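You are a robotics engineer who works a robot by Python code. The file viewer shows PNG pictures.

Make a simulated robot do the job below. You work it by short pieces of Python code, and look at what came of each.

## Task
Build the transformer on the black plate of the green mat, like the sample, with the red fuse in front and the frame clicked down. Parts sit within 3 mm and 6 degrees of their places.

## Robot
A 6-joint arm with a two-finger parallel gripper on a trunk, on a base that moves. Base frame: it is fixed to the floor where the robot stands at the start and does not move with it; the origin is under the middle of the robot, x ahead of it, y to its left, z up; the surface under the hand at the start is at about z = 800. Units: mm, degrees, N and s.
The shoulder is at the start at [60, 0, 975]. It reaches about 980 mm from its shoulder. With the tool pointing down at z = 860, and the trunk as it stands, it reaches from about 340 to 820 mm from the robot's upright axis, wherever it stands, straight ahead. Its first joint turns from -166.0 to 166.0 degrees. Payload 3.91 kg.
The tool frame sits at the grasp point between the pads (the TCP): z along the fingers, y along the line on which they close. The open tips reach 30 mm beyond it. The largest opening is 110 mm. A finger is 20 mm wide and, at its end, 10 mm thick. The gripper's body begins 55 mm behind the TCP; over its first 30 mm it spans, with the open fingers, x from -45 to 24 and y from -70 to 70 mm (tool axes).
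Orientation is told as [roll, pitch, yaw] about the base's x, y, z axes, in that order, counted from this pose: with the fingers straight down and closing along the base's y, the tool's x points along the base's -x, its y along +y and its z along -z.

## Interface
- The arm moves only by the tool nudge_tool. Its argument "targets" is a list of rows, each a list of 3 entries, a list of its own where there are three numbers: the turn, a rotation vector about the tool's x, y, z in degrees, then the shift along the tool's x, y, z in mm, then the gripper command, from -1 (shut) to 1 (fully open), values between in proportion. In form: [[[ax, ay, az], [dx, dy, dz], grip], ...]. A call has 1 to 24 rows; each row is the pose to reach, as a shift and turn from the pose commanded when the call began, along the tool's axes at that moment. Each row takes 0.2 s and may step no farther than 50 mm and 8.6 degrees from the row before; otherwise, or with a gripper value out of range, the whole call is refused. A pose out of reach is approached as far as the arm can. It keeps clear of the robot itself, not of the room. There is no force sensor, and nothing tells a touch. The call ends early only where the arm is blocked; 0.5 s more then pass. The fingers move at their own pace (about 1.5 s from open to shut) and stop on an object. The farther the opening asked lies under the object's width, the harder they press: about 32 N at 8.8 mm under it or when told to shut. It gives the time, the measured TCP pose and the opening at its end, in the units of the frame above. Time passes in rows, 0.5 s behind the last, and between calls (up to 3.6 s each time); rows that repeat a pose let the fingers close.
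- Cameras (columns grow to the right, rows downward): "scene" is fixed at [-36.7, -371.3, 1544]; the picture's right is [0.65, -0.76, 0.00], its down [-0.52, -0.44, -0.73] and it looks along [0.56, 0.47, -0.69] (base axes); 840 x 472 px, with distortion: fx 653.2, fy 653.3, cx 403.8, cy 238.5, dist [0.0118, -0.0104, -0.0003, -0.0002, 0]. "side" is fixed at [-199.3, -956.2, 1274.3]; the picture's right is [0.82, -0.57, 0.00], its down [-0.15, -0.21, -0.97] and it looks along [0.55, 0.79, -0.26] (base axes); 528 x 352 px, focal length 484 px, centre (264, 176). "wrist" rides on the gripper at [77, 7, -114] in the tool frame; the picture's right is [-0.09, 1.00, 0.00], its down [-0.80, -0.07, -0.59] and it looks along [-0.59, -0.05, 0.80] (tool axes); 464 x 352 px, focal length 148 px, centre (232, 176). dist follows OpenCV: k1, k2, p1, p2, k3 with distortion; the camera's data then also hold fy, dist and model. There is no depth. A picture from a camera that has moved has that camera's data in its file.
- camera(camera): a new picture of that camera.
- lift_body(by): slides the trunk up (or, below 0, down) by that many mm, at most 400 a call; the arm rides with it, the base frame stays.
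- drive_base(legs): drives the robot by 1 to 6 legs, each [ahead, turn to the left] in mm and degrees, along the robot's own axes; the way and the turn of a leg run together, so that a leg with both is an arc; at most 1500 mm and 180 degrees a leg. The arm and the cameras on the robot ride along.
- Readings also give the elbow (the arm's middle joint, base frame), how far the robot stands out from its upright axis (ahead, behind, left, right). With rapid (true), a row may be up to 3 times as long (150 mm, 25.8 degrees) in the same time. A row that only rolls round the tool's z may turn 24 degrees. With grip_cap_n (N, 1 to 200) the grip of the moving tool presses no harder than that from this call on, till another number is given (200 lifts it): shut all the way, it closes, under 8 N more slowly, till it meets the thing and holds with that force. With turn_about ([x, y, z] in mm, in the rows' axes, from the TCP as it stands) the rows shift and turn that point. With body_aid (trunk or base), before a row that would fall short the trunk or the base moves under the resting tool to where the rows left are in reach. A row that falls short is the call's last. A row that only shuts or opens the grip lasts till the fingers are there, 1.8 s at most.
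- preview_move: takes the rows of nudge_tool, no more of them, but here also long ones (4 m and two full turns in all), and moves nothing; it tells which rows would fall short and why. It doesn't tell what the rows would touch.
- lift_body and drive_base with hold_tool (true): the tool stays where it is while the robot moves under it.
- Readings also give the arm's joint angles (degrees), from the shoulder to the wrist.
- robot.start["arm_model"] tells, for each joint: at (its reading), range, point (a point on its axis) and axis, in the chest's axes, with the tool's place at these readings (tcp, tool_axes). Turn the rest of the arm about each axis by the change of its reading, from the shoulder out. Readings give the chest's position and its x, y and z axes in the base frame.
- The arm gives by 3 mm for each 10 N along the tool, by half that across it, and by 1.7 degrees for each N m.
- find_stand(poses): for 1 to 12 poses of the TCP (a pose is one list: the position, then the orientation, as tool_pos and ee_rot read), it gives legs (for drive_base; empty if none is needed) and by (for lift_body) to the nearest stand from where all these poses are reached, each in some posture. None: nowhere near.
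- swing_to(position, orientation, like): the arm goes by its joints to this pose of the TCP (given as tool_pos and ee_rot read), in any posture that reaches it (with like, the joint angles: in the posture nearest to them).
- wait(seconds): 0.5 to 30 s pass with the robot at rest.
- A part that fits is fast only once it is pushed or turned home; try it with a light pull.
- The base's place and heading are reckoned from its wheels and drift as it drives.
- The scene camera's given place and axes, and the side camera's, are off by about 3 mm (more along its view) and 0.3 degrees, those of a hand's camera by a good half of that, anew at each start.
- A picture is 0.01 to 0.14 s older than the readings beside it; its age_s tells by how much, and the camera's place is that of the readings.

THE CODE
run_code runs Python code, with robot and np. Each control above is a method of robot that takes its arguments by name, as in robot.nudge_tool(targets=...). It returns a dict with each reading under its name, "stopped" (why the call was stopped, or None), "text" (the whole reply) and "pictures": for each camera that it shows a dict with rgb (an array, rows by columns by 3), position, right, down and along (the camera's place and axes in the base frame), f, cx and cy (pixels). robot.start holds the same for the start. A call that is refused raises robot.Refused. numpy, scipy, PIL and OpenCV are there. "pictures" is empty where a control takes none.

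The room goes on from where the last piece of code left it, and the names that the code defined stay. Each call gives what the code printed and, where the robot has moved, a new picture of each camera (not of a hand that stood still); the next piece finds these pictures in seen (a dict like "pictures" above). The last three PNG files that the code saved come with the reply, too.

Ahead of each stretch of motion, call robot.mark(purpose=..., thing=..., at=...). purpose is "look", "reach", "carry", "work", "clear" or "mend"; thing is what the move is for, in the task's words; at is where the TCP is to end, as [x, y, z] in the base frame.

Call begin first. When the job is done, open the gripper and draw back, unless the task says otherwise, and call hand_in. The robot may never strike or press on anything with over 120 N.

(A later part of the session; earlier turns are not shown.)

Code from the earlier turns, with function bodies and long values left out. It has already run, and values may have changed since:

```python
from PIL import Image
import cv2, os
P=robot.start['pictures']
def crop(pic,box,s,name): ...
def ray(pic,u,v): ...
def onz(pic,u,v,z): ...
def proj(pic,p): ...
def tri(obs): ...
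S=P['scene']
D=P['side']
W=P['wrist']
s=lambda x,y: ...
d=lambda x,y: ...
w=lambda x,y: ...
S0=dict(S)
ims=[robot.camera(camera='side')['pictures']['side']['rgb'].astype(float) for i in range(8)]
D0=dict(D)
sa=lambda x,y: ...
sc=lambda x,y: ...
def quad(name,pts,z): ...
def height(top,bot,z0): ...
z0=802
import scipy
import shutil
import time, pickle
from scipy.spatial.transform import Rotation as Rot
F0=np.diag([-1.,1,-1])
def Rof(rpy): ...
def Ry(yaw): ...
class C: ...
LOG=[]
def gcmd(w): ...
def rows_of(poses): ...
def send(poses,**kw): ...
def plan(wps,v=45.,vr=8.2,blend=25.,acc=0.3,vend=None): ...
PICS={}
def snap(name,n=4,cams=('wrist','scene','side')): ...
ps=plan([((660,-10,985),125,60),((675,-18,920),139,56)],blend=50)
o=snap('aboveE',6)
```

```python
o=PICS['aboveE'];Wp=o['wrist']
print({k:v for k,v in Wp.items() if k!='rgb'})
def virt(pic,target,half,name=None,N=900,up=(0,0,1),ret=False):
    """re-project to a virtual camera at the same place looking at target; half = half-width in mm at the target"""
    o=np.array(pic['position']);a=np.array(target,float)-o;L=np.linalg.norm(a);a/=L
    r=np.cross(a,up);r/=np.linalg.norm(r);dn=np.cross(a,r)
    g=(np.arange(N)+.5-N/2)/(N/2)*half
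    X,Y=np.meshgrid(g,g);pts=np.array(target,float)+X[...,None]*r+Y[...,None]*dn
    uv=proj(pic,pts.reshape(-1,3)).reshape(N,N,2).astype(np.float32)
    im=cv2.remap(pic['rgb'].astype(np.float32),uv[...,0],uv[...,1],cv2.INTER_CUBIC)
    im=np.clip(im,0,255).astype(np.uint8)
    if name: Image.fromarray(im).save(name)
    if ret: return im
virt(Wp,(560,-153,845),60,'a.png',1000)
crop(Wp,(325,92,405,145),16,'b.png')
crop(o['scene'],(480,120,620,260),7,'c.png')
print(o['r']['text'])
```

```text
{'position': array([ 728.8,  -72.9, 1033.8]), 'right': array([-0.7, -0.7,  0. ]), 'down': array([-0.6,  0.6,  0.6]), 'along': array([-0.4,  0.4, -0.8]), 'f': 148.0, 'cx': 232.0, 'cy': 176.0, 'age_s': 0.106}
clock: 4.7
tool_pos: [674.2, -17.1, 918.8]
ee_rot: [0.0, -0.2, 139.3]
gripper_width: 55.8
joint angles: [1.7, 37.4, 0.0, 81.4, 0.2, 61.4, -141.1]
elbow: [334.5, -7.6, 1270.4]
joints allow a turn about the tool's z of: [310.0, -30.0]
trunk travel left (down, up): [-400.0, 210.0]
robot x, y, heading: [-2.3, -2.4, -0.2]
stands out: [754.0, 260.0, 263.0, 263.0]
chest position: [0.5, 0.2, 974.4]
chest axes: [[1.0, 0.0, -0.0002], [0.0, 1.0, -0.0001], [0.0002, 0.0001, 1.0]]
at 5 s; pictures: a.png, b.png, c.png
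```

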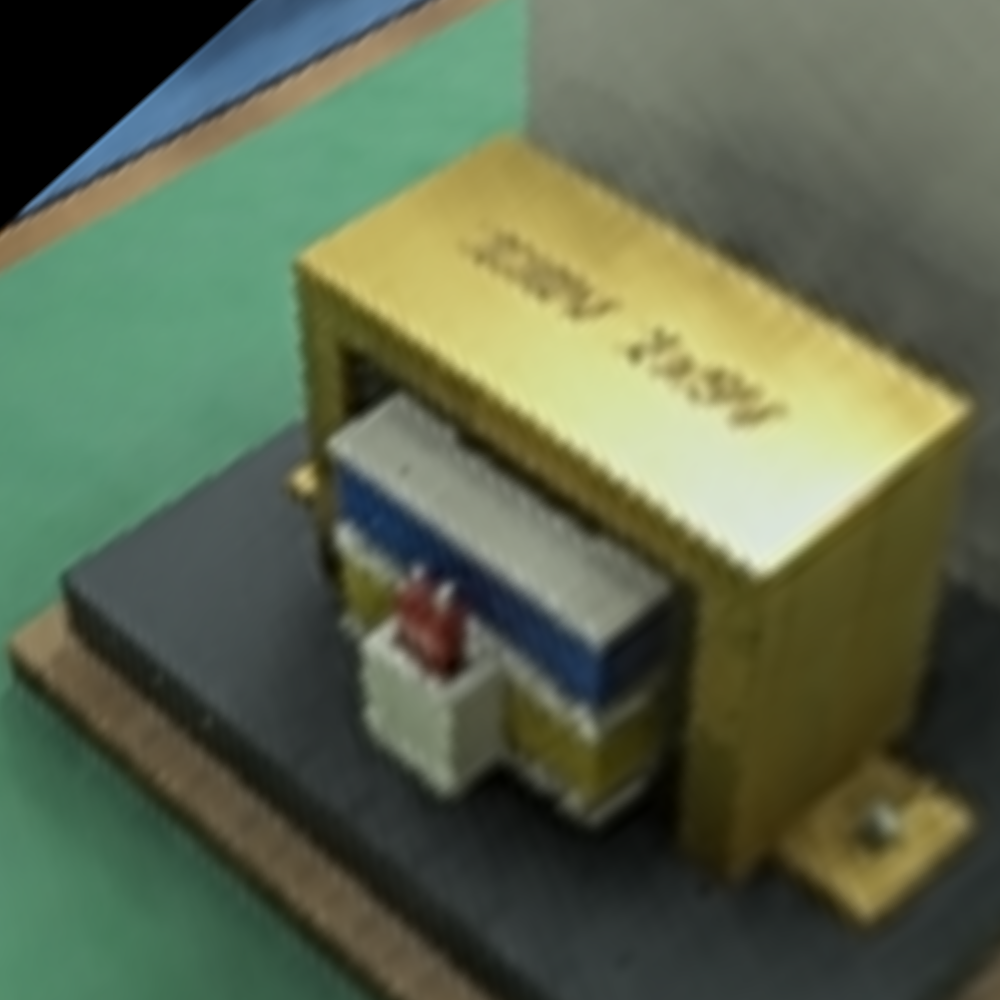

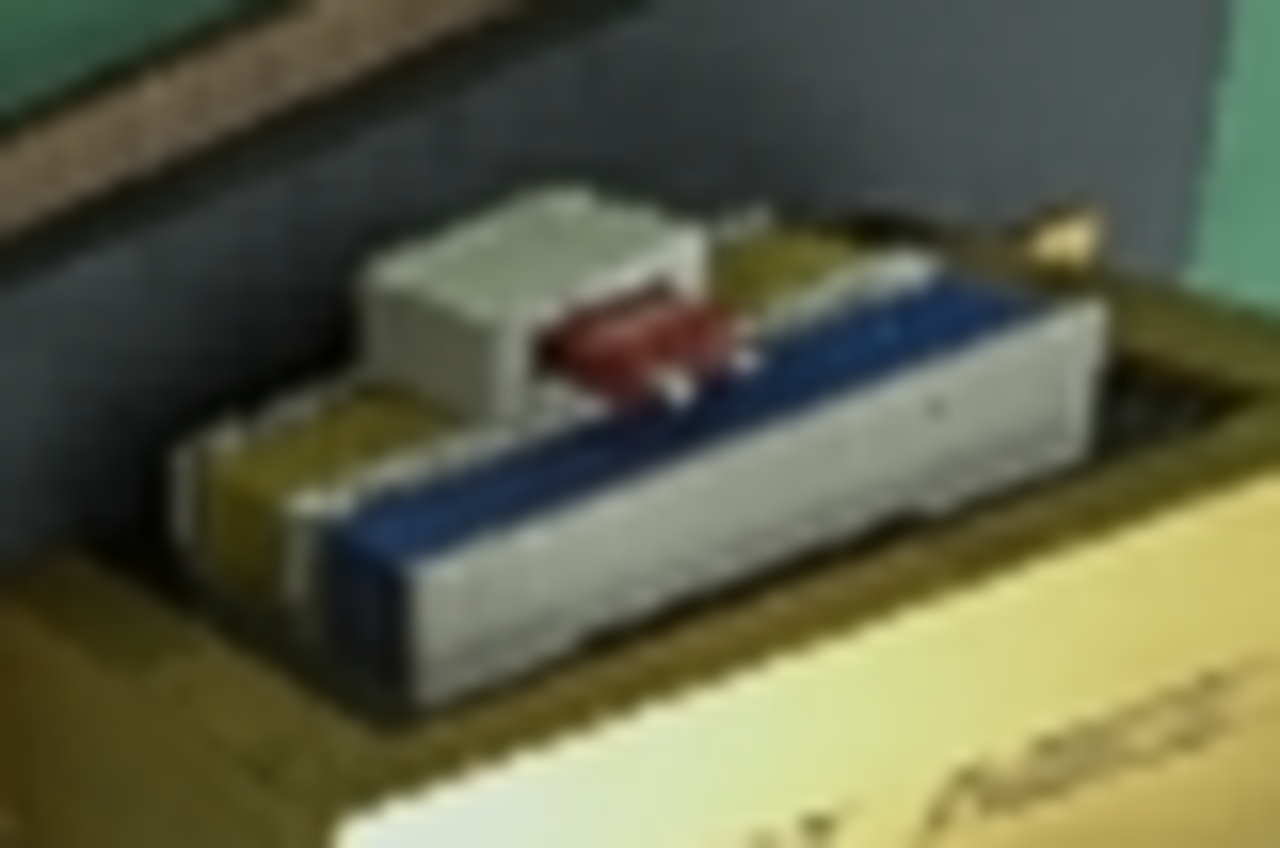

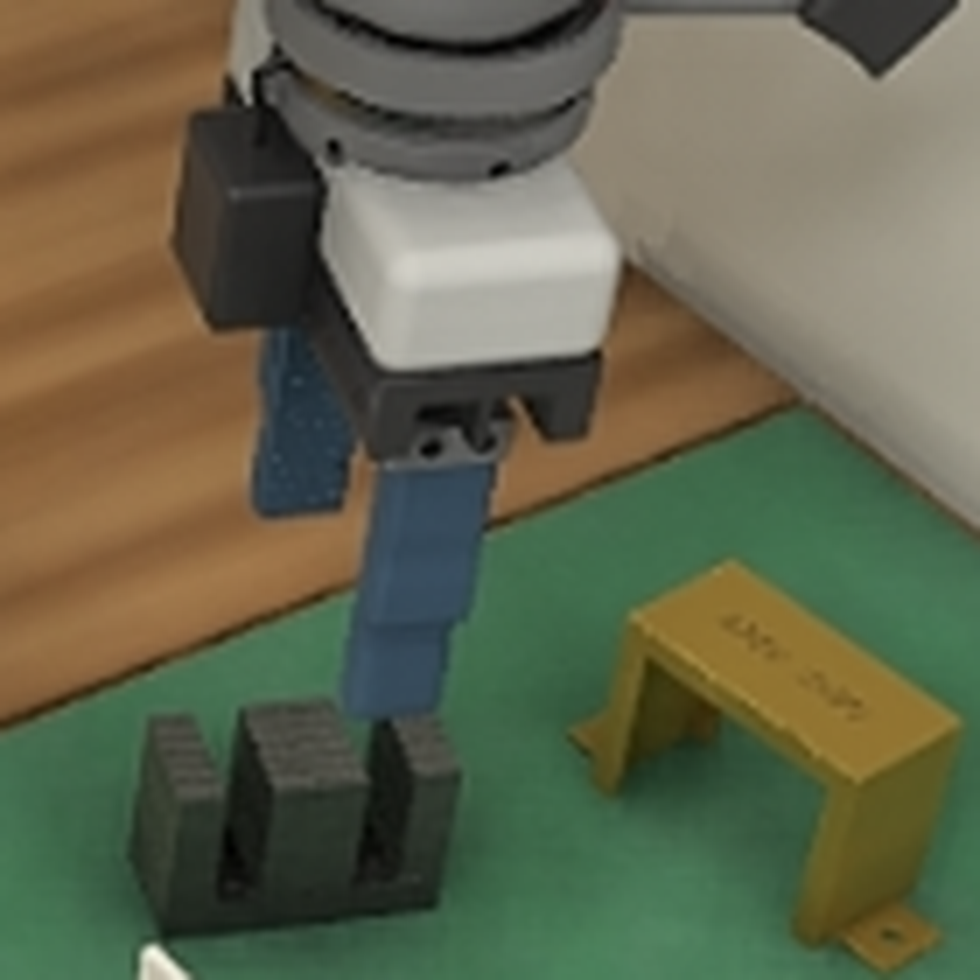

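```python
src=r'''
import numpy as np, cv2
from scipy.spatial.transform import Rotation as Rot
from PIL import Image
X={};PR={}
def par(n,v,s,force=False):
    if n not in X or force: X[n]=float(v);PR[n]=(float(v),float(s))
def B(x0,x1,y0,y1,z0,z1,m): return (np.array([min(x0,x1),min(y0,y1),min(z0,z1)]),np.array([max(x0,x1),max(y0,y1),max(z0,z1)]),m)
def ring(L,W,l,w,z0,z1,m,cy=0):
    return [B(-L/2,-l/2,cy-W/2,cy+W/2,z0,z1,m),B(l/2,L/2,cy-W/2,cy+W/2,z0,z1,m),B(-l/2,l/2,cy-W/2,cy-w/2,z0,z1,m),B(-l/2,l/2,cy+w/2,cy+W/2,z0,z1,m)]
# local x = lateral (long axis of the core), local +y = front
def mE(g):
    L,T,H,b,a,c=[g('E.'+k) for k in 'L T H b a c'.split()]
    return [B(-L/2,L/2,-T/2,T/2,0,b,'b'),B(-L/2,-L/2+a,-T/2,T/2,b,H,'e'),B(L/2-a,L/2,-T/2,T/2,b,H,'e'),B(-c/2,c/2,-T/2,T/2,b,H,'e')]
def mI(g):
    L,T,H=[g('I.'+k) for k in 'L T H'.split()]
    return [B(-L/2,L/2,-T/2,T/2,0,H,'i')]
def mB(g):
    L,W,H,l,w,f,i=[g('C.'+k) for k in 'L W H l w f i'.split()]
    return ring(L,W,l+2,w+2,0,f,'lo')+ring(L-2*i,W-2*i,l+2,w+2,f,H-f,'c')+ring(L,W,l+2,w+2,H-f,H,'w')+[(a,b,{2:'w',None:'in'}) for a,b,m in ring(l+2,w+2,l,w,0,H,'in')]
def mY(g):
    W=g('C.W');H=g('C.H');a,b,c,d,h,e=[g('K.'+k) for k in 'a b c d h e'.split()]
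    y0=W/2-g('C.i');y1=W/2+b;cy=W/2+e;z0=g('K.z')
    return mB(g)+[B(-a/2,-c/2,y0,y1,z0,H+h,'p'),B(c/2,a/2,y0,y1,z0,H+h,'p'),B(-c/2,c/2,cy+d/2,y1,z0,H+h,'p'),B(-c/2,c/2,y0,cy-d/2,z0,H+h,'p'),B(-c/2+.01,c/2-.01,cy-d/2+.01,cy+d/2-.01,z0,H+h-.05,'pin')]
def frustum(cx,cy,z0,z1,r0,r1,m,n=8):
    t=np.arange(n+1)*2*np.pi/n;F=[]
    for i in range(n):
        F.append((np.array([[cx+r0*np.cos(t[i]),cy+r0*np.sin(t[i]),z0],[cx+r0*np.cos(t[i+1]),cy+r0*np.sin(t[i+1]),z0],[cx+r1*np.cos(t[i+1]),cy+r1*np.sin(t[i+1]),z1],[cx+r1*np.cos(t[i]),cy+r1*np.sin(t[i]),z1]]),m))
    F.append((np.array([[cx+r1*np.cos(a),cy+r1*np.sin(a),z1] for a in t[:-1]]),m))
    return F
def mP(g):
    L,W,H,l,w,d,s,r,h=[g('P.'+k) for k in 'L W H l w d s r h'.split()]
    o=[B(-L/2,L/2,-W/2,W/2,0,H-d,{2:'fl',None:'p'})]+[(a,b,'p') for a,b,m in ring(L,W,l+2,w+2,H-d,H,'p')]+[(a,b,{2:'p',None:'in'}) for a,b,m in ring(l+2,w+2,l,w,H-d,H,'p')]
    for k in(-1,1): o+=frustum(k*s,0,H,H+h*.45,r,r,'pin')+frustum(k*s,0,H+h*.45,H+h,r,.6,'pin')
    return o
def mF(g):
    L,W,H,p,q,fl,fw,s=[g('F.'+k) for k in 'L W H p q fl fw s'.split()];t=1.2
    o=[B(-L/2,L/2,-W/2,W/2,H-t,H,'f')]
    for k in(-1,1):
        o+=[B(k*L/2,k*(L/2-t),-W/2,W/2,0,H-t,{('n',0,k):'f',1:'f',None:'in'}),B(k*L/2,k*(L/2+fl),-fw/2,fw/2,0,t,'ft%d'%k),B(-L/2+t,L/2-t,k*W/2,k*(W/2-t),H-q,H-t,{('n',1,k):'f',None:'in'})]
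        o+=frustum(k*s,0,t,t+.05,2.3,2.3,'hole')
        for j in(-1,1): o+=[B(k*(L/2-t),k*(L/2-p),j*W/2,j*(W/2-t),0,H-q,{('n',1,j):'f',None:'in'})]
    return o
def mH(g):
    L,W,H=[g('H.'+k) for k in 'L W H'.split()]
    return [B(-L/2,L/2,-W/2,W/2,0,H,'h')]
def mU(g):
    L,W,H=[g('U.'+k) for k in 'L W H'.split()]
    return [B(-L/2,L/2,-W/2,W/2,-H,0,'u')]   # origin at the top of the body
def mG(g,w):
    a,t,l,A,T,tip=[g('G.'+k) for k in 'a t l A T tip'.split()];o=[];w=w+g('G.dw')
    for k in(-1,1):
        o+=[B(-a/2,a/2,k*w/2,k*(w/2+t),tip-l,tip,'g%d'%k),B(-A/2,A/2,k*w/2,k*(w/2+T),-55,tip-l,'g%d'%k)]
    return o
MOD=dict(E=mE,I=mI,B=mB,Y=mY,P=mP,F=mF,H=mH,U=mU)
def faces(items):
    out=[]
    for it in items:
        if len(it)==2: out.append(it);continue
        lo,hi,m=it
        for ax in range(3):
            a,b=(ax+1)%3,(ax+2)%3
            for sg in(-1,1):
                q=np.zeros((4,3));q[:,ax]=hi[ax] if sg>0 else lo[ax]
                q[:,a]=[lo[a],hi[a],hi[a],lo[a]];q[:,b]=[lo[b],lo[b],hi[b],hi[b]]
                if sg<0:q=q[::-1]
                mm=m if isinstance(m,str) else m.get(('n',ax,sg),m.get(ax,m[None]))
                out.append((q,'%s%d%+d'%(mm,ax,sg)))
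    return out
def rv(v): return Rot.from_rotvec(np.radians(v)).as_matrix()
F0=np.diag([-1.,1,-1])
PICS={}
def toolpose(shot,g):
    """true tool pose = reading + per-shot correction"""
    o=PICS[shot];R,p=o['Rt'],o['pt']
    return rv([g('%s.r%d'%(shot,i)) for i in range(3)])@R,p+np.array([g('%s.t%d'%(shot,i)) for i in range(3)])
MOUNT={}
def camera(shot,cam,g):
    pic=PICS[shot][cam]
    dR=rv([g('%s.r%d'%(cam,i)) for i in range(3)]);dt=np.array([g('%s.t%d'%(cam,i)) for i in range(3)])
    if cam=='wrist':
        Rt,pt=toolpose(shot,g)
        R=Rt@MOUNT['R']@dR;p=pt+Rt@(MOUNT['p']+dt)
    else:
        R=np.stack([pic['right'],pic['down'],pic['along']],1);u,_,vt=np.linalg.svd(R);R=u@vt
        p=np.array(pic['position'])+R@dt;R=R@dR
    c=dict(pic);c.update(position=p,right=R[:,0],down=R[:,1],along=R[:,2]);return c
def projz(pic,p):
    p=p-pic['position'];x=p@pic['right'];y=p@pic['down'];z=p@pic['along'];x=x/z;y=y/z
    if 'dist' in pic:
        k1,k2,p1,p2,k3=pic['dist'];r2=x*x+y*y;s=1+k1*r2+k2*r2*r2
        x,y=x*s+2*p1*x*y+p2*(r2+2*x*x),y*s+p1*(r2+2*y*y)+2*p2*x*y
    return np.stack([pic['cx']+PO[0]+pic['f']*x,pic['cy']+PO[0]+pic.get('fy',pic['f'])*y],-1),z
PO=[-0.5]
OBJ={}
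def objpose(n,shot,g):
    o=OBJ[n]
    if o['kind']=='G': return toolpose(shot,g)
    R=rv([0,0,g(n+'.yaw')]);p=np.array([g(n+'.x'),g(n+'.y'),g(n+'.z')])
    if o.get('tilt'): R=R@rv([g(n+'.rx'),g(n+'.ry'),0])
    if o.get('held'):   # pose in the hand frame: tool frame flipped so that z is up and x is the heading
        Rt,pt=toolpose(shot,g);Rh=Rt@F0;return Rh@R,pt+Rh@p
    return R,p+[0,0,g('mat')]
def addobj(n,kind,x,y,z,yaw,held=False,sz=0.01,tilt=0,sxy=5,syaw=5):
    OBJ[n]=dict(kind=kind,held=held,tilt=tilt)
    par(n+'.x',x,sxy,1);par(n+'.y',y,sxy,1);par(n+'.z',z,sz,1);par(n+'.yaw',yaw,syaw,1)
    if tilt: par(n+'.rx',0,tilt,1);par(n+'.ry',0,tilt,1)
OBJ['G']=dict(kind='G')
def wfaces(n,shot,g):
    k=OBJ[n]['kind'];R,p=objpose(n,shot,g)
    it=mG(g,PICS[shot]['r']['gripper_width']+g(shot+'.w')) if k=='G' else MOD[k](g)
    return [(q@R.T+p,n+':'+m) for q,m in faces(it)]
SS=4
def raster(cam,F,roi,labels,ss=SS):
    x0,y0,x1,y1=roi;Hh,Ww=(y1-y0)*ss,(x1-x0)*ss
    lab=np.zeros((Hh,Ww),np.int16);zb=np.zeros((Hh,Ww),np.float32)
    Q=np.concatenate([q for q,m in F]);UV,Z=projz(cam,Q);UV=(UV-[x0,y0]+.5)*ss-.5;i0=0
    for q,m in F:
        n=len(q);uv=UV[i0:i0+n];z=Z[i0:i0+n];i0+=n
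        if z.min()<5: continue
        e1=uv[1]-uv[0];e2=uv[2]-uv[0];ar=e1[0]*e2[1]-e1[1]*e2[0]
        if ar>-1e-3: continue
        lo=uv.min(0);hi=uv.max(0)
        a=max(0,int(lo[0]));b=max(0,int(lo[1]));c=min(Ww,int(hi[0])+2);d=min(Hh,int(hi[1])+2)
        if a>=c or b>=d: continue
        xs=np.arange(a,c,dtype=np.float32)[None];ys=np.arange(b,d,dtype=np.float32)[:,None]
        w1=1/z[1]-1/z[0];w2=1/z[2]-1/z[0];A=(w1*e2[1]-w2*e1[1])/ar;Bq=(w2*e1[0]-w1*e2[0])/ar
        iz=(np.float32(A)*(xs-np.float32(uv[0,0]))+np.float32(1/z[0]))+np.float32(Bq)*(ys-np.float32(uv[0,1]))
        zz=zb[b:d,a:c];mk=iz>zz
        for i in range(n):
            p0=uv[i];e=uv[(i+1)%n]-p0
            mk&=(np.float32(e[0])*(ys-np.float32(p0[1])))<=(np.float32(e[1])*(xs-np.float32(p0[0])))
        if m not in labels: labels[m]=len(labels)
        zz[mk]=iz[mk];lab[b:d,a:c][mk]=labels[m]
    return lab
BL=dict(scene=.55,side=.5,wrist=.55)
def hp(im,s=2.5): return im-cv2.GaussianBlur(im,(0,0),s,borderType=cv2.BORDER_REPLICATE).reshape(im.shape)
BODY=np.array([[95,235],[122,197],[330,184],[356,215],[410,280],[410,352],[50,352],[50,290]])
class View:
    def __init__(s,shot,cam,objs,extra=(),hide=(),wt=1.,focus=None,mask=None):
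        s.shot,s.cam,s.objs,s.extra,s.hide,s.wt,s.focus,s.mask=shot,cam,list(objs),list(extra),list(hide),wt,focus,mask
    def render(s,g):
        F=[f for n in s.objs+s.extra for f in wfaces(n,s.shot,g)]
        return raster(camera(s.shot,s.cam,g),F,s.roi,s.labels)
    def shade(s,lab):
        col=s.col
        if len(s.labels)>len(col): col=np.vstack([col,np.tile(col[0],(len(s.labels)-len(col),1))])
        im=cv2.resize(col[lab],(lab.shape[1]//SS,lab.shape[0]//SS),interpolation=cv2.INTER_AREA)
        return cv2.GaussianBlur(im,(0,0),BL[s.cam]*s.bl)
    def prep(s,bl=1.):
        s.bl=bl;used=[]
        def g(n):
            if n not in used: used.append(n)
            return X[n]
        G=X.__getitem__;cam=camera(s.shot,s.cam,G);img=cam['rgb'].astype(np.float32)
        if bl>1: img=cv2.GaussianBlur(img,(0,0),BL[s.cam]*np.sqrt(bl*bl-1))
        F=[f for n in s.objs for f in wfaces(n,s.shot,G)]
        uv,z=projz(cam,np.concatenate([q for q,m in F]))
        lo=np.maximum(0,np.floor(uv.min(0))-6).astype(int);hi=np.minimum(img.shape[1::-1],np.ceil(uv.max(0))+7).astype(int)
        if s.cam=='wrist': hi[1]=min(hi[1],205)
        s.roi=(lo[0],lo[1],hi[0],hi[1]);s.labels={'ground':0}
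        lab=s.render(g);s.used=used;s.lab=lab;h,w=lab.shape[0]//SS,lab.shape[1]//SS;K=len(s.labels)
        idx=(np.arange(h*SS)[:,None]//SS*w+np.arange(w*SS)[None]//SS)
        M=np.bincount((lab.astype(np.int64)*(h*w)+idx).ravel(),minlength=K*h*w).reshape(K,h,w).astype(np.float32)/SS**2
        own=sum(M[i] for m,i in s.labels.items() if m.split(':')[0] in s.objs)
        mk=cv2.dilate((own>0).astype(np.uint8),np.ones((5,5),np.uint8))>0
        hid=np.zeros((h,w),np.uint8)
        for n in s.hide:
            Fh=wfaces(n,s.shot,G) if isinstance(n,str) else n
            hid|=(raster(cam,Fh,s.roi,{'ground':0},1)>0).astype(np.uint8)
        if s.cam=='wrist': cv2.fillPoly(hid,[(BODY-lo).astype(np.int32)],1)
        if s.mask is not None:
            for pl in s.mask: cv2.fillPoly(hid,[(np.array(pl)-lo).astype(np.int32)],1)
        hid=cv2.dilate(hid,np.ones((5,5),np.uint8))>0
        s.valid=(~hid).astype(np.float32);s.norm=np.maximum(cv2.GaussianBlur(s.valid,(0,0),2.5*bl),1e-3)
        mk&=~hid;s.mk=mk;s.img=img[lo[1]:hi[1],lo[0]:hi[0]]
        Mb=np.stack([cv2.GaussianBlur(m,(0,0),BL[s.cam]*bl) for m in M],-1)
        A1=s.hp(Mb)[mk];y1=s.hp(s.img)[mk];A0=Mb[mk];y0=s.img[mk];wv=np.ones(len(y1),np.float32)
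        mean=y0.mean(0)
        for it in range(3):
            A=np.vstack([A1*wv[:,None],.25*A0*wv[:,None],.05*np.eye(K)]);y=np.vstack([y1*wv[:,None],.25*y0*wv[:,None],.05*np.tile(mean,(K,1))])
            col=np.linalg.solve(A.T@A,A.T@y);col=np.clip(col,-10,275);res=y1-A1@col;e=np.linalg.norm(res,axis=1)
            s.sig=max(np.sqrt(np.mean(np.minimum(e,np.percentile(e,95))**2)),3.);wv=1/np.sqrt(1+(e/(3*s.sig))**2)
        s.col=col.astype(np.float32);s.res=res;s.wv=wv
    def hp(s,im):
        v=s.valid[...,None]
        return im-np.stack([cv2.GaussianBlur(np.ascontiguousarray(im[...,i]*s.valid),(0,0),2.5*s.bl) for i in range(im.shape[2])],-1)/s.norm[...,None]
    def normal(s,free):
        names=[n for n in s.used if free(n)];J=[]
        for n in names:
            st=step(n,s.cam)*s.bl;ims=[]
            for sg in(1,-1):
                ims.append(s.shade(s.render(lambda k:X[k]+(sg*st if k==n else 0))))
            J.append((s.hp(ims[0]-ims[1])[s.mk]*s.wv[:,None]).ravel()/(2*st))
        k=s.wt*.35/s.sig/s.bl
        J=np.array(J,float).T*k;r=(s.res*s.wv[:,None]).ravel()*k
        return names,J.T@J,J.T@r
    def show(s,N=460):
        s.prep();sc=max(1,int(N/max(s.img.shape[:2])))
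        im=cv2.resize(np.clip(s.img,0,255),None,fx=sc,fy=sc,interpolation=cv2.INTER_CUBIC);im=np.clip(255*(np.clip(im,0,255)/255)**.75,0,255).astype(np.uint8)
        G=X.__getitem__;lab=raster(camera(s.shot,s.cam,G),[f for n in s.objs+s.extra for f in wfaces(n,s.shot,G)],s.roi,{'ground':0},sc)
        e=np.zeros(lab.shape,bool);e[:,1:]|=lab[:,1:]!=lab[:,:-1];e[1:]|=lab[1:]!=lab[:-1]
        im[e]=(im[e]*.3+np.array([255,0,255])*.7).astype(np.uint8)
        out=np.zeros((N,N,3),np.uint8);out[:im.shape[0],:im.shape[1]]=im[:N,:N]
        cv2.putText(out,'%s %s %s %.1f'%(s.shot,s.cam,','.join(s.objs),s.sig),(3,14),0,.45,(255,255,0),1);return out
def step(n,cam):
    a,b=n.split('.') if '.' in n else (n,'')
    if b in('r0','r1','r2'): return .03 if a in('scene','side') else .12
    if b in('yaw','rx','ry'): return 1. if OBJ.get(a,{}).get('kind')!='U' else 4.
    return dict(scene=.45,side=.7,wrist=.4)[cam]
COV={}
def solve(views,free=lambda n:True,iters=3,bl=1.,verbose=True,base=None):
    fr=lambda n:free(n) and PR[n][1]>.011
    for it in range(iters):
        T=[]
        for v in views: v.prep(bl);T.append(v.normal(fr))
        TT=list(T)
        if base: TT+=[(ns,H,b-H@(np.array([X[n] for n in ns])-x0)) for ns,H,b,x0 in base]
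        names=sorted({n for t in TT for n in t[0] if fr(n)});ix={n:i for i,n in enumerate(names)}
        H=np.diag([1/PR[n][1]**2 for n in names]);b=np.array([(PR[n][0]-X[n])/PR[n][1]**2 for n in names])
        for ns,h,bb in TT:
            k=[i for i,n in enumerate(ns) if n in ix];i=[ix[ns[j]] for j in k];H[np.ix_(i,i)]+=h[np.ix_(k,k)];b[i]+=bb[k]
        for v,t in zip(views,T): v.lin=(t[0],t[1],t[2],np.array([X[n] for n in t[0]]))
        dx=np.linalg.solve(H,b)
        for n,d in zip(names,dx): X[n]+=d
        if verbose: j=np.argmax(abs(dx));print('it',it,'max step',names[j],round(dx[j],2),'sig',round(float(np.mean([v.sig for v in views])),2))
    Cv=np.linalg.inv(H);COV.clear();COV.update({n:np.sqrt(Cv[i,i]) for n,i in ix.items()})
def sheet(views,name,cols=4,N=400):
    ims=[v.show(N) for v in views]
    while len(ims)%cols: ims.append(np.zeros_like(ims[0]))
    Image.fromarray(np.vstack([np.hstack(ims[i:i+cols]) for i in range(0,len(ims),cols)])).save(name)
def rep(*pre):
    for p in pre: print(p,' '.join('%s=%.2f(%.2f)'%(n.split('.')[-1],X[n],COV.get(n,0)) for n in X if n==p or n.startswith(p+'.')))
'''
open('fit.py','w').write(src)
import importlib,sys;sys.path.insert(0,'.');import fit;importlib.reload(fit)
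from fit import X,PR,par,addobj,View,solve,sheet,rep,OBJ
np.set_printoptions(precision=3,suppress=True)
for k in PICS:
    o=PICS[k];R=Rof(o['r']['ee_rot']);p=np.array(o['r']['tool_pos']);w_=o['wrist']
    print(k,R.T@(w_['position']-p),'\n',R.T@np.stack([w_['right'],w_['down'],w_['along']],1))
```

```text
start [  75.9    6.7 -114.4] 
 [[-0.088 -0.8   -0.594]
 [ 0.996 -0.07  -0.052]
 [ 0.    -0.596  0.803]]
aboveE [  77.379    6.699 -115.271] 
 [[-0.089 -0.8   -0.594]
 [ 0.996 -0.072 -0.053]
 [ 0.    -0.596  0.803]]
at 5 s; pictures: none, as the robot has not moved
```

```python
for i in range(3):
    r=robot.camera(camera='wrist');print(r['text']);w_=r['pictures']['wrist'];print(w_['position'],w_['right'],w_['down'],w_['along'])
print(r.keys())
w_=LOG[-1][3]['pictures'];print(w_.keys())
print({k:v for k,v in seen['wrist'].items() if k!='rgb'})
if 'wrist' in w_: print({k:v for k,v in w_['wrist'].items() if k!='rgb'})
print(PICS['start']['wrist']['position'],P['wrist']['position'])
```

```text
taken
[ 728.8  -72.9 1033.8] [-0.717 -0.697  0.   ] [-0.558  0.575  0.599] [-0.417  0.429 -0.801]
taken
[ 728.8  -72.9 1033.8] [-0.717 -0.697  0.   ] [-0.558  0.575  0.599] [-0.417  0.429 -0.801]
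taken
[ 728.8  -72.9 1033.8] [-0.717 -0.697  0.   ] [-0.558  0.575  0.599] [-0.417  0.429 -0.801]
dict_keys(['stopped', 'text', 'taken', 'pictures'])
dict_keys([])
{'position': array([ 728.8,  -72.9, 1033.8]), 'right': array([-0.717, -0.697,  0.   ]), 'down': array([-0.558,  0.575,  0.599]), 'along': array([-0.417,  0.429, -0.801]), 'f': 148.0, 'cx': 232.0, 'cy': 176.0, 'age_s': 0.106}
[ 335.1  129.  1252.4] [ 335.1  129.  1252.4]
at 5 s; pictures: none, as the robot has not moved
```

```python
a5=np.radians(5.05)
rt=np.array([-np.sin(a5),np.cos(a5),0]);t_=np.radians(36.58)
al=np.array([-np.sin(t_)*np.cos(a5),-np.sin(t_)*np.sin(a5),np.cos(t_)]);dn=np.cross(al,rt)
fit.MOUNT.update(R=np.stack([rt,dn,al],1),p=np.array([76.8,6.75,-114.4]));print(fit.MOUNT)
def reg(name):
    o=PICS[name];w_=o['wrist'];Rc=np.stack([w_['right'],w_['down'],w_['along']],1);u,_,vt=np.linalg.svd(Rc);Rc=u@vt
    o['Rt']=Rc@fit.MOUNT['R'].T;o['pt']=w_['position']-o['Rt']@fit.MOUNT['p'];fit.PICS[name]=o
    for i in range(3): par('%s.r%d'%(name,i),0,.08);par('%s.t%d'%(name,i),0,.4)
    par(name+'.w',0,.3)
    print(name,'cam-tool',o['pt'],Rot.from_matrix(o['Rt']@F0).as_euler('xyz',degrees=True),'read',o['r']['tool_pos'],o['r']['ee_rot'],'cmd',o['cmd'])
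reg('start');reg('aboveE')
for c,(st,sr) in dict(scene=(3,.3),side=(3,.3),wrist=(1.7,.18)).items():
    for i in range(3): par('%s.r%d'%(c,i),0,sr);par('%s.t%d'%(c,i),0,st*(1.6 if i==2 and c!='wrist' else 1))
par('mat',802,3)
for k,dct in dict(E=dict(L=65,T=27.5,H=43,b=11,a=10.5,c=21.5),I=dict(L=65,T=29,H=9),C=dict(L=42.5,W=51,H=14.5,l=22.5,w=30,f=1.2,i=.6),
  K=dict(a=14.3,b=7.8,c=8.5,d=4.5,h=0,e=3.8,z=0),P=dict(L=119,W=84,H=10,l=66,w=30,d=3,s=43.3,r=2.2,h=9),F=dict(L=69.5,W=34.7,H=52,p=6,q=5,fl=15,fw=21,s=43.3),
  H=dict(L=31,W=24,H=11),U=dict(L=7,W=3.5,H=10),G=dict(a=20,t=10,l=20,A=22,T=15,tip=30,dw=0)).items():
    for a,b in dct.items(): par(k+'.'+a,b,2 if b>4 else .7)
par('G.a',20,.01,1);par('G.tip',30,.3,1);par('G.t',10,.5,1)
addobj('e','E',675,-18,0,139);addobj('i','I',651,-152,0,81);addobj('y','Y',712.5,-229.6,0,-11.5);addobj('b','B',516.5,18.3,0,112.2)
addobj('p','P',428.5,-75.6,0,70.4);addobj('f','F',758,-94,0,75.6);addobj('h','H',408.5,57,0,71.5)
# occluders: card and sample
def occ(cx,cy,yaw,L,Wd,z0,z1):
    R=fit.rv([0,0,yaw]);return [(q@R.T+[cx,cy,0],m) for q,m in fit.faces([fit.B(-L/2,L/2,-Wd/2,Wd/2,z0,z1,'o')])]
CARD=occ(499,-130,71,130,4,800,933);SAMP=occ(546,-149,71,72,38,810,880)
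V=[View('start','scene',[n],hide=[CARD] if n=='e' else []) for n in 'eiybpfh']
V+=[View('start','side',[n],hide=[CARD,SAMP] if n=='e' else []) for n in 'iybpfh']
V+=[View('start','wrist',[n],hide=['G']) for n in 'ebph']
V+=[View('aboveE','wrist',[n],hide=['G']) for n in 'eif']
V+=[View('aboveE','wrist',['G'])]
t=time.time();sheet(V,'a.png',6,300);print(time.time()-t)
```

```text
{'R': array([[-0.088, -0.8  , -0.594],
       [ 0.996, -0.071, -0.052],
       [ 0.   , -0.596,  0.803]]), 'p': array([  76.8 ,    6.75, -114.4 ])}
start cam-tool [ 411.924  122.253 1138.016] [-0.01  -0.011  0.017] read [411.0, 122.3, 1138.0] [0.0, 0.0, 0.0] cmd (array([ 411.3,  122.4, 1137.7]), 0.0, 110.0)
aboveE cam-tool [674.774 -17.351 919.665] [ -0.011  -0.196 139.217] read [674.2, -17.1, 918.8] [0.0, -0.2, 139.3] cmd (array([675., -18., 920.]), np.float64(139.0), np.float64(56.0))
1.7298355102539062
at 5 s; pictures: a.png
```

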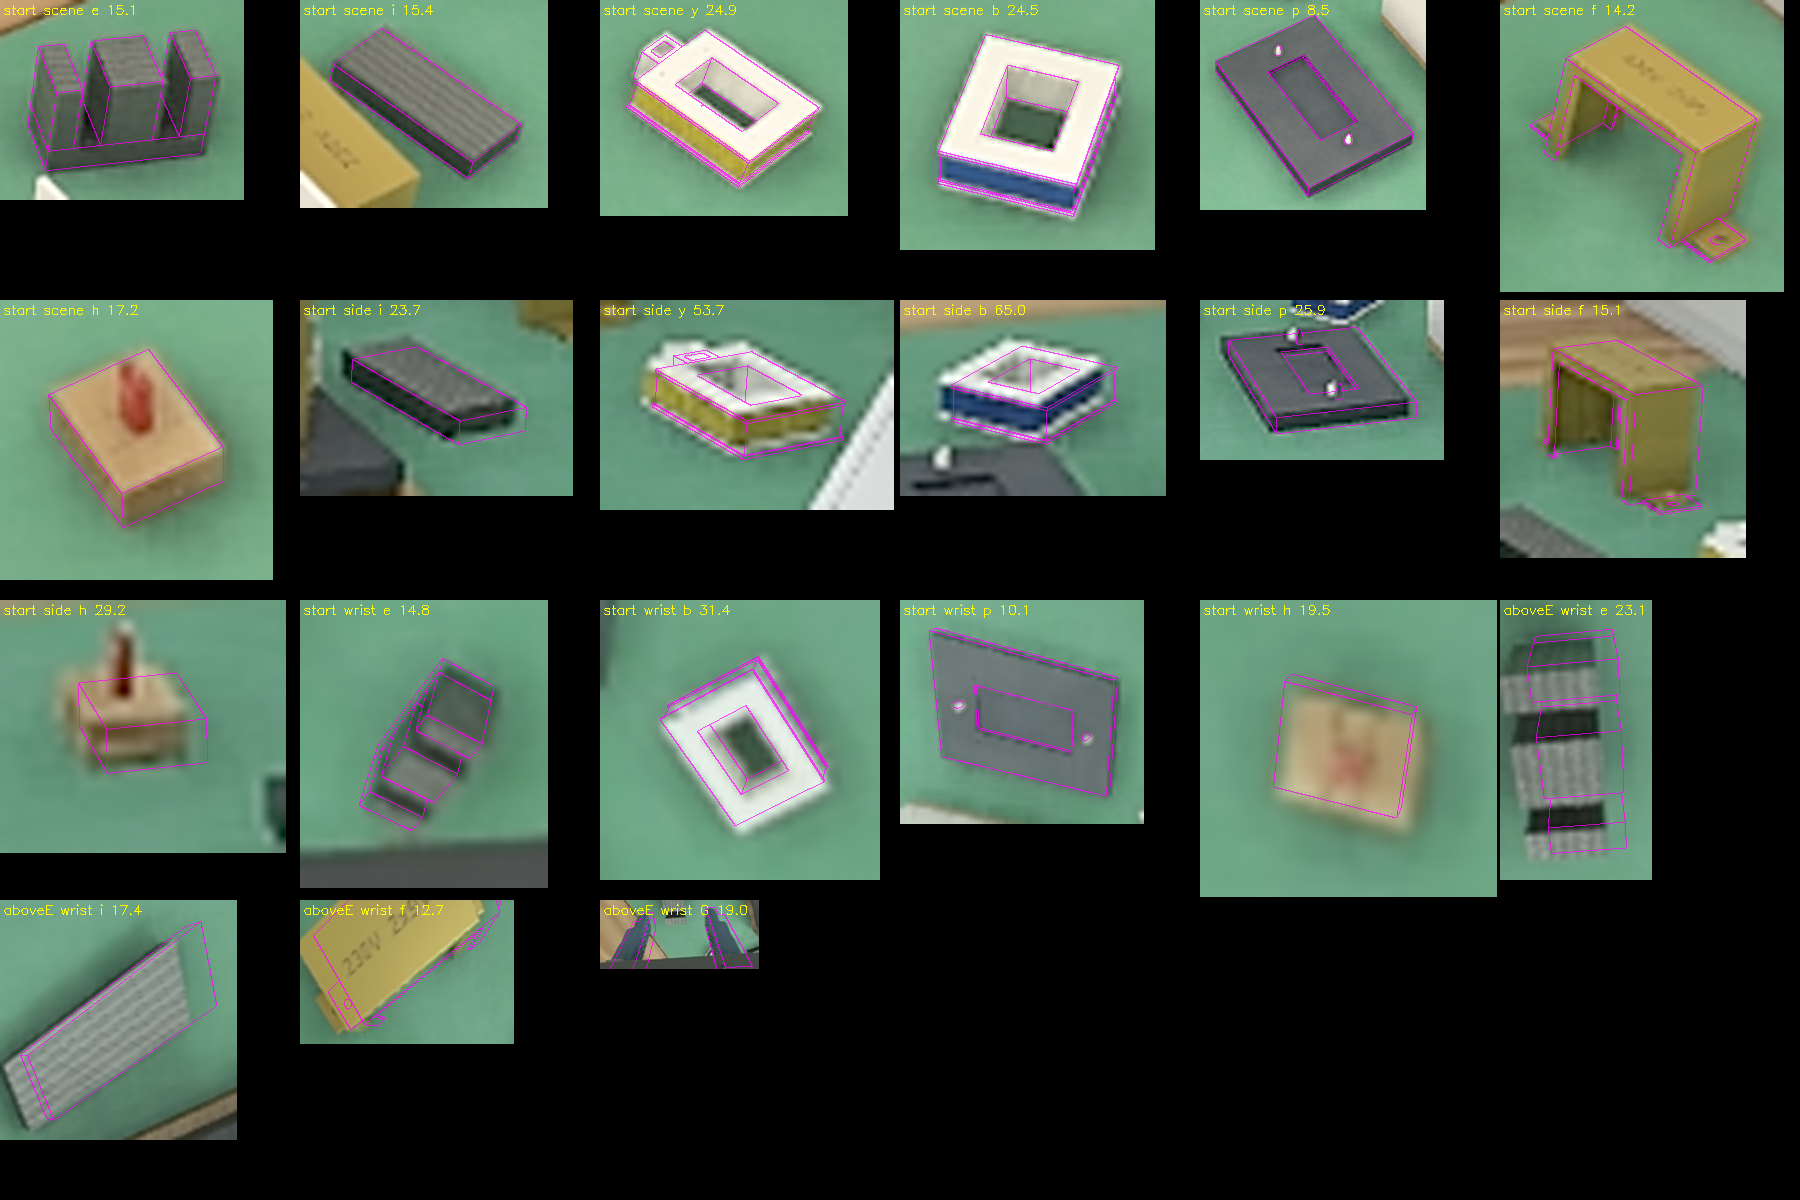

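```python
isdim=lambda n:n.split('.')[0] in list('EICKPFHUG')
t=time.time()
VG=V[-1];V=V[:-1]
for bl,it in((5,4),(3,4),(2,3)): solve(V,lambda n:not isdim(n),it,bl)
solve(V,iters=4,bl=1.4);solve(V,iters=3)
print(time.time()-t)
rep('mat','scene','side','wrist','start','aboveE',*'eiybpfh',*'EICKPFH')
sheet(V,'a.png',6,300)
virt(PICS['aboveE']['wrist'],PICS['aboveE']['pt']+[0,0,-10],60,'b.png',1000)
```

```text
it 0 max step scene.t2 2.93 sig 11.47
it 1 max step scene.t2 1.86 sig 9.43
it 2 max step y.y 0.91 sig 8.72
it 3 max step i.y 0.81 sig 8.42
it 0 max step side.t2 4.51 sig 10.4
it 1 max step side.t2 1.64 sig 10.04
it 2 max step side.t2 0.91 sig 9.95
it 3 max step scene.t1 -0.54 sig 9.89
it 0 max step side.t2 3.92 sig 11.05
it 1 max step side.t2 1.25 sig 10.73
it 2 max step side.t2 1.04 sig 10.72
it 0 max step E.T 1.36 sig 13.34
it 1 max step E.b 0.89 sig 12.63
it 2 max step side.t2 -0.82 sig 12.59
it 3 max step scene.t2 -0.57 sig 12.55
it 0 max step side.t2 0.38 sig 14.07
it 1 max step side.t0 -0.44 sig 13.87
it 2 max step side.t1 0.32 sig 13.88
134.97851514816284
mat mat=804.52(0.21)
scene r0=0.31(0.01) t0=0.91(0.22) r1=-0.22(0.01) t1=-0.40(0.23) r2=0.05(0.02) t2=6.79(0.25)
side r0=-0.00(0.03) t0=-0.39(0.84) r1=0.17(0.04) t1=-1.88(0.61) r2=0.09(0.02) t2=13.69(0.55)
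wrist r0=-0.02(0.04) t0=0.46(0.22) r1=0.13(0.03) t1=1.90(0.23) r2=0.12(0.04) t2=-2.08(0.36)
start r0=0.04(0.04) t0=0.25(0.27) r1=0.01(0.05) t1=-0.05(0.27) r2=0.04(0.05) t2=-0.36(0.31) w=0.00(0.00)
aboveE r0=-0.01(0.05) t0=0.08(0.26) r1=-0.01(0.06) t1=-0.36(0.23) r2=-0.00(0.05) t2=0.46(0.31) w=0.00(0.00)
e x=676.91(0.21) y=-13.03(0.18) z=0.00(0.00) yaw=138.88(0.21)
i x=652.87(0.21) y=-145.14(0.19) z=0.00(0.00) yaw=79.44(0.15)
y x=713.86(0.21) y=-222.79(0.18) z=0.00(0.00) yaw=-11.83(0.17)
b x=518.75(0.16) y=23.57(0.17) z=0.00(0.00) yaw=112.16(0.17)
p x=430.34(0.15) y=-70.47(0.15) z=0.00(0.00) yaw=70.33(0.05)
f x=760.55(0.22) y=-88.77(0.18) z=0.00(0.00) yaw=75.91(0.12)
h x=411.31(0.28) y=62.42(0.28) z=0.00(0.00) yaw=70.43(0.83)
E L=65.73(0.17) T=29.20(0.20) H=43.64(0.21) b=12.86(0.58) a=11.32(0.13) c=22.39(0.18)
I L=65.45(0.15) T=29.82(0.13) H=10.63(0.19)
C L=43.17(0.09) W=50.86(0.11) H=15.14(0.11) l=22.04(0.18) w=30.13(0.21) f=1.33(0.10) i=0.92(0.05)
K a=14.37(0.43) b=8.57(0.19) c=8.94(0.62) d=4.81(0.42) h=0.08(0.19) e=4.19(0.21) z=0.23(0.58)
P L=119.33(0.12) W=83.45(0.10) H=11.19(0.11) l=65.66(0.18) w=30.29(0.14) d=2.81(0.14) s=43.15(0.06) r=1.88(0.05) h=8.52(0.23)
F L=69.99(0.16) W=34.78(0.10) H=52.84(0.17) p=7.91(0.19) q=6.53(0.32) fl=15.08(0.16) fw=20.41(0.28) s=42.95(0.33)
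H L=32.15(0.35) W=23.85(0.32) H=11.59(0.38)
at 5 s; pictures: a.png, b.png
```

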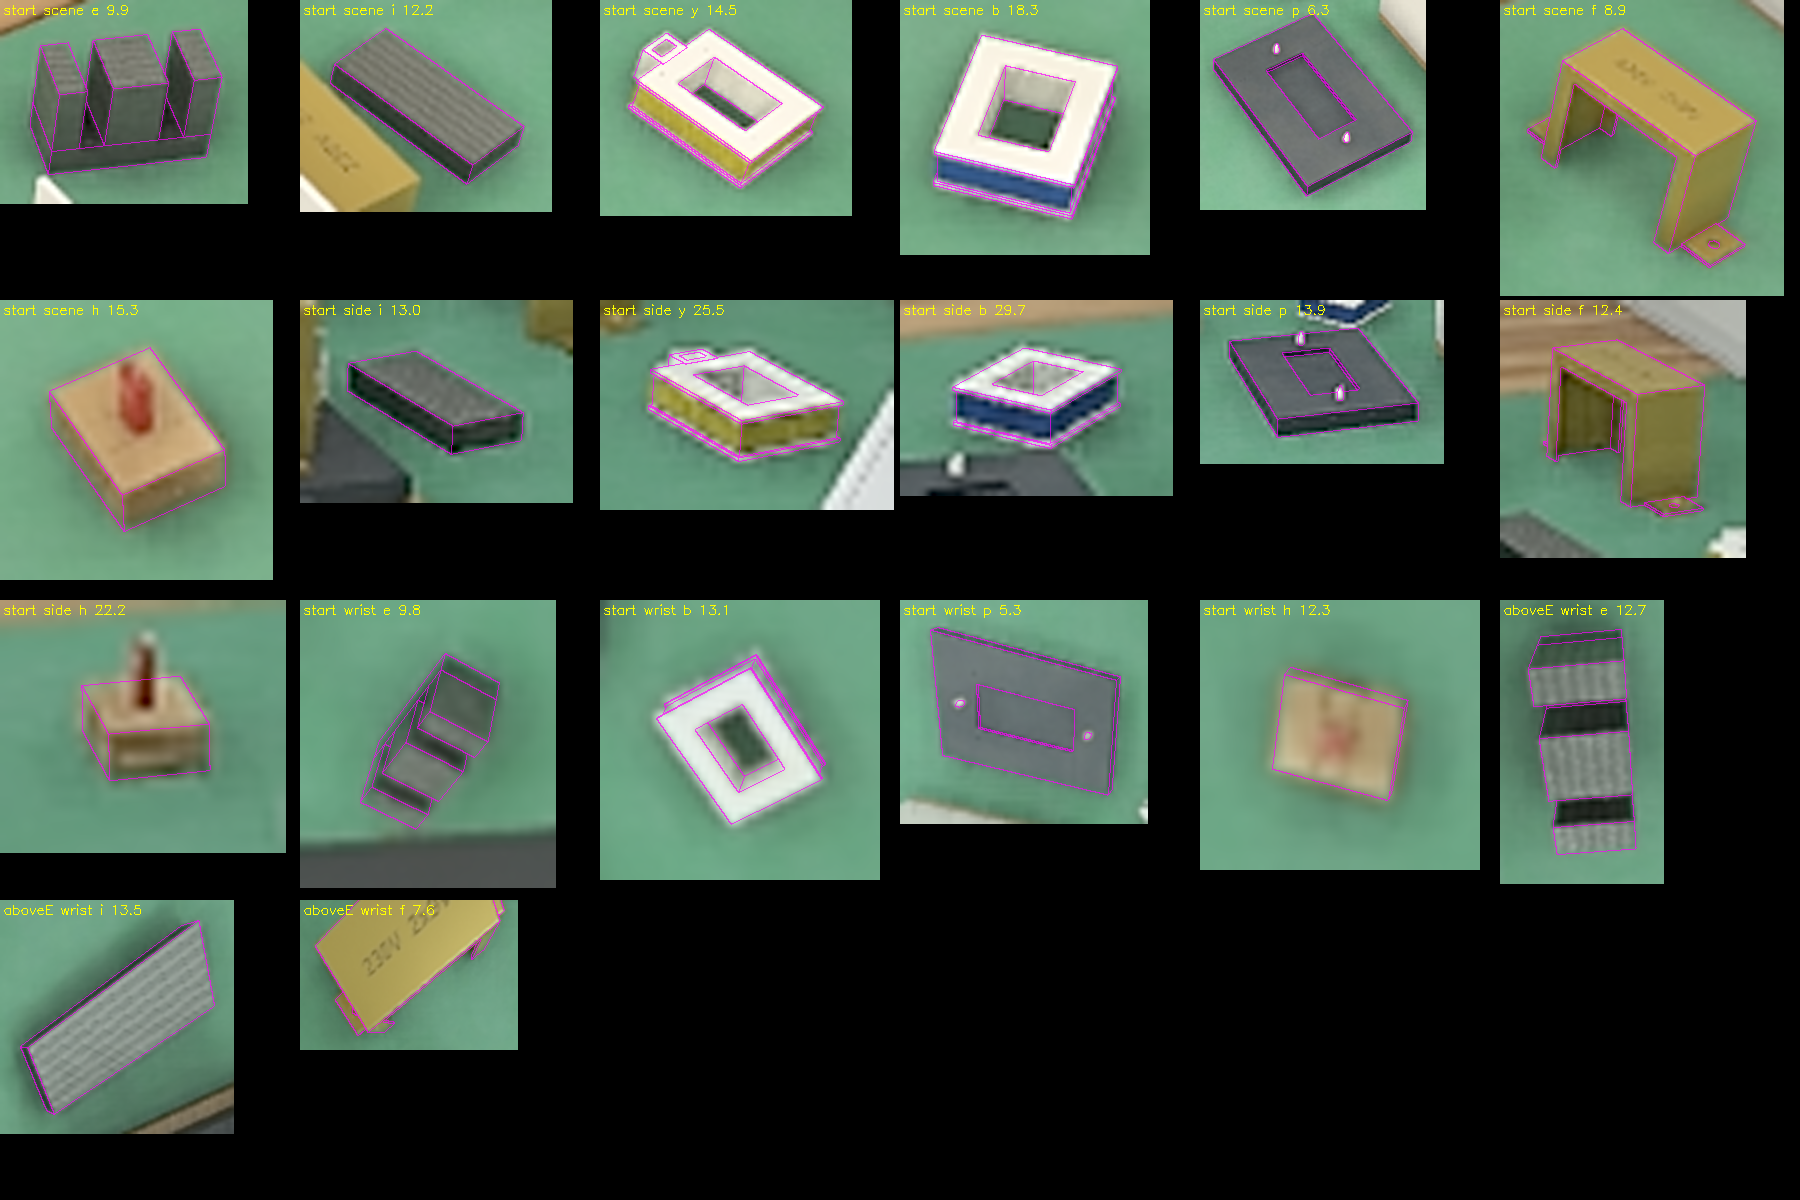

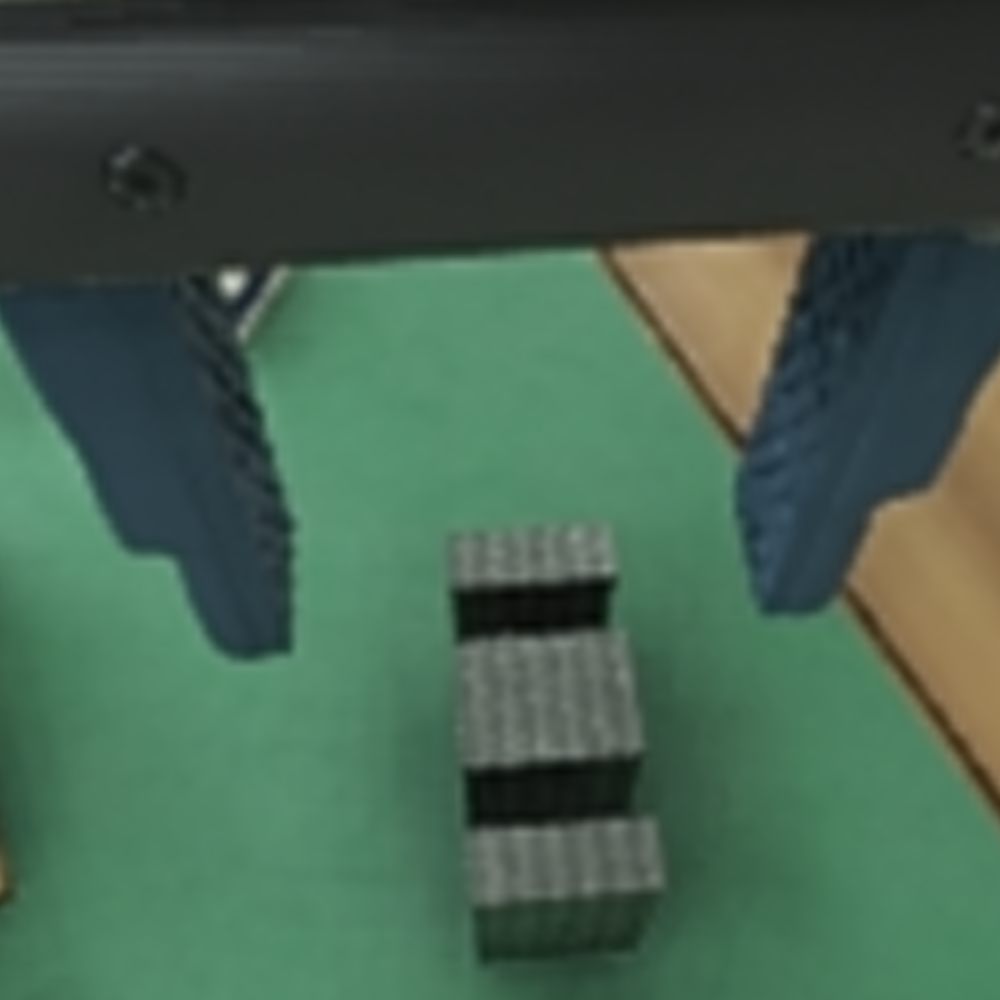

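```python
def topmask(shot,cam,zt=-38):
    # hide everything above the fingers' upper part
    o=PICS[shot];return [(q@o['Rt'].T+o['pt'],m) for q,m in fit.faces([fit.B(-45,26,-85,85,-90,zt,'o')])]
def gview(sh,c,wt=1):
    if c=='wrist': return View(sh,c,['G'],wt=wt)
    o=PICS[sh];hd=[(q@o['Rt'].T+o['pt'],m) for q,m in fit.faces([fit.B(-45,26,-75,75,-90,-52,'o')])]
    return View(sh,c,['G'],hide=[hd],wt=wt)
VG=[gview(sh,c) for sh in('start','aboveE') for c in('scene','side','wrist')]
for bl,it in((2,4),(1,3)): solve(VG,lambda n:n.startswith('G.'),it,bl,verbose=False)
rep('G');sheet(VG,'a.png',3,620)
```

```text
G a=20.00(0.00) t=8.49(0.17) l=23.97(0.42) A=18.62(0.23) T=14.08(0.17) tip=28.00(0.16) dw=1.44(0.14)
at 5 s; pictures: a.png
```

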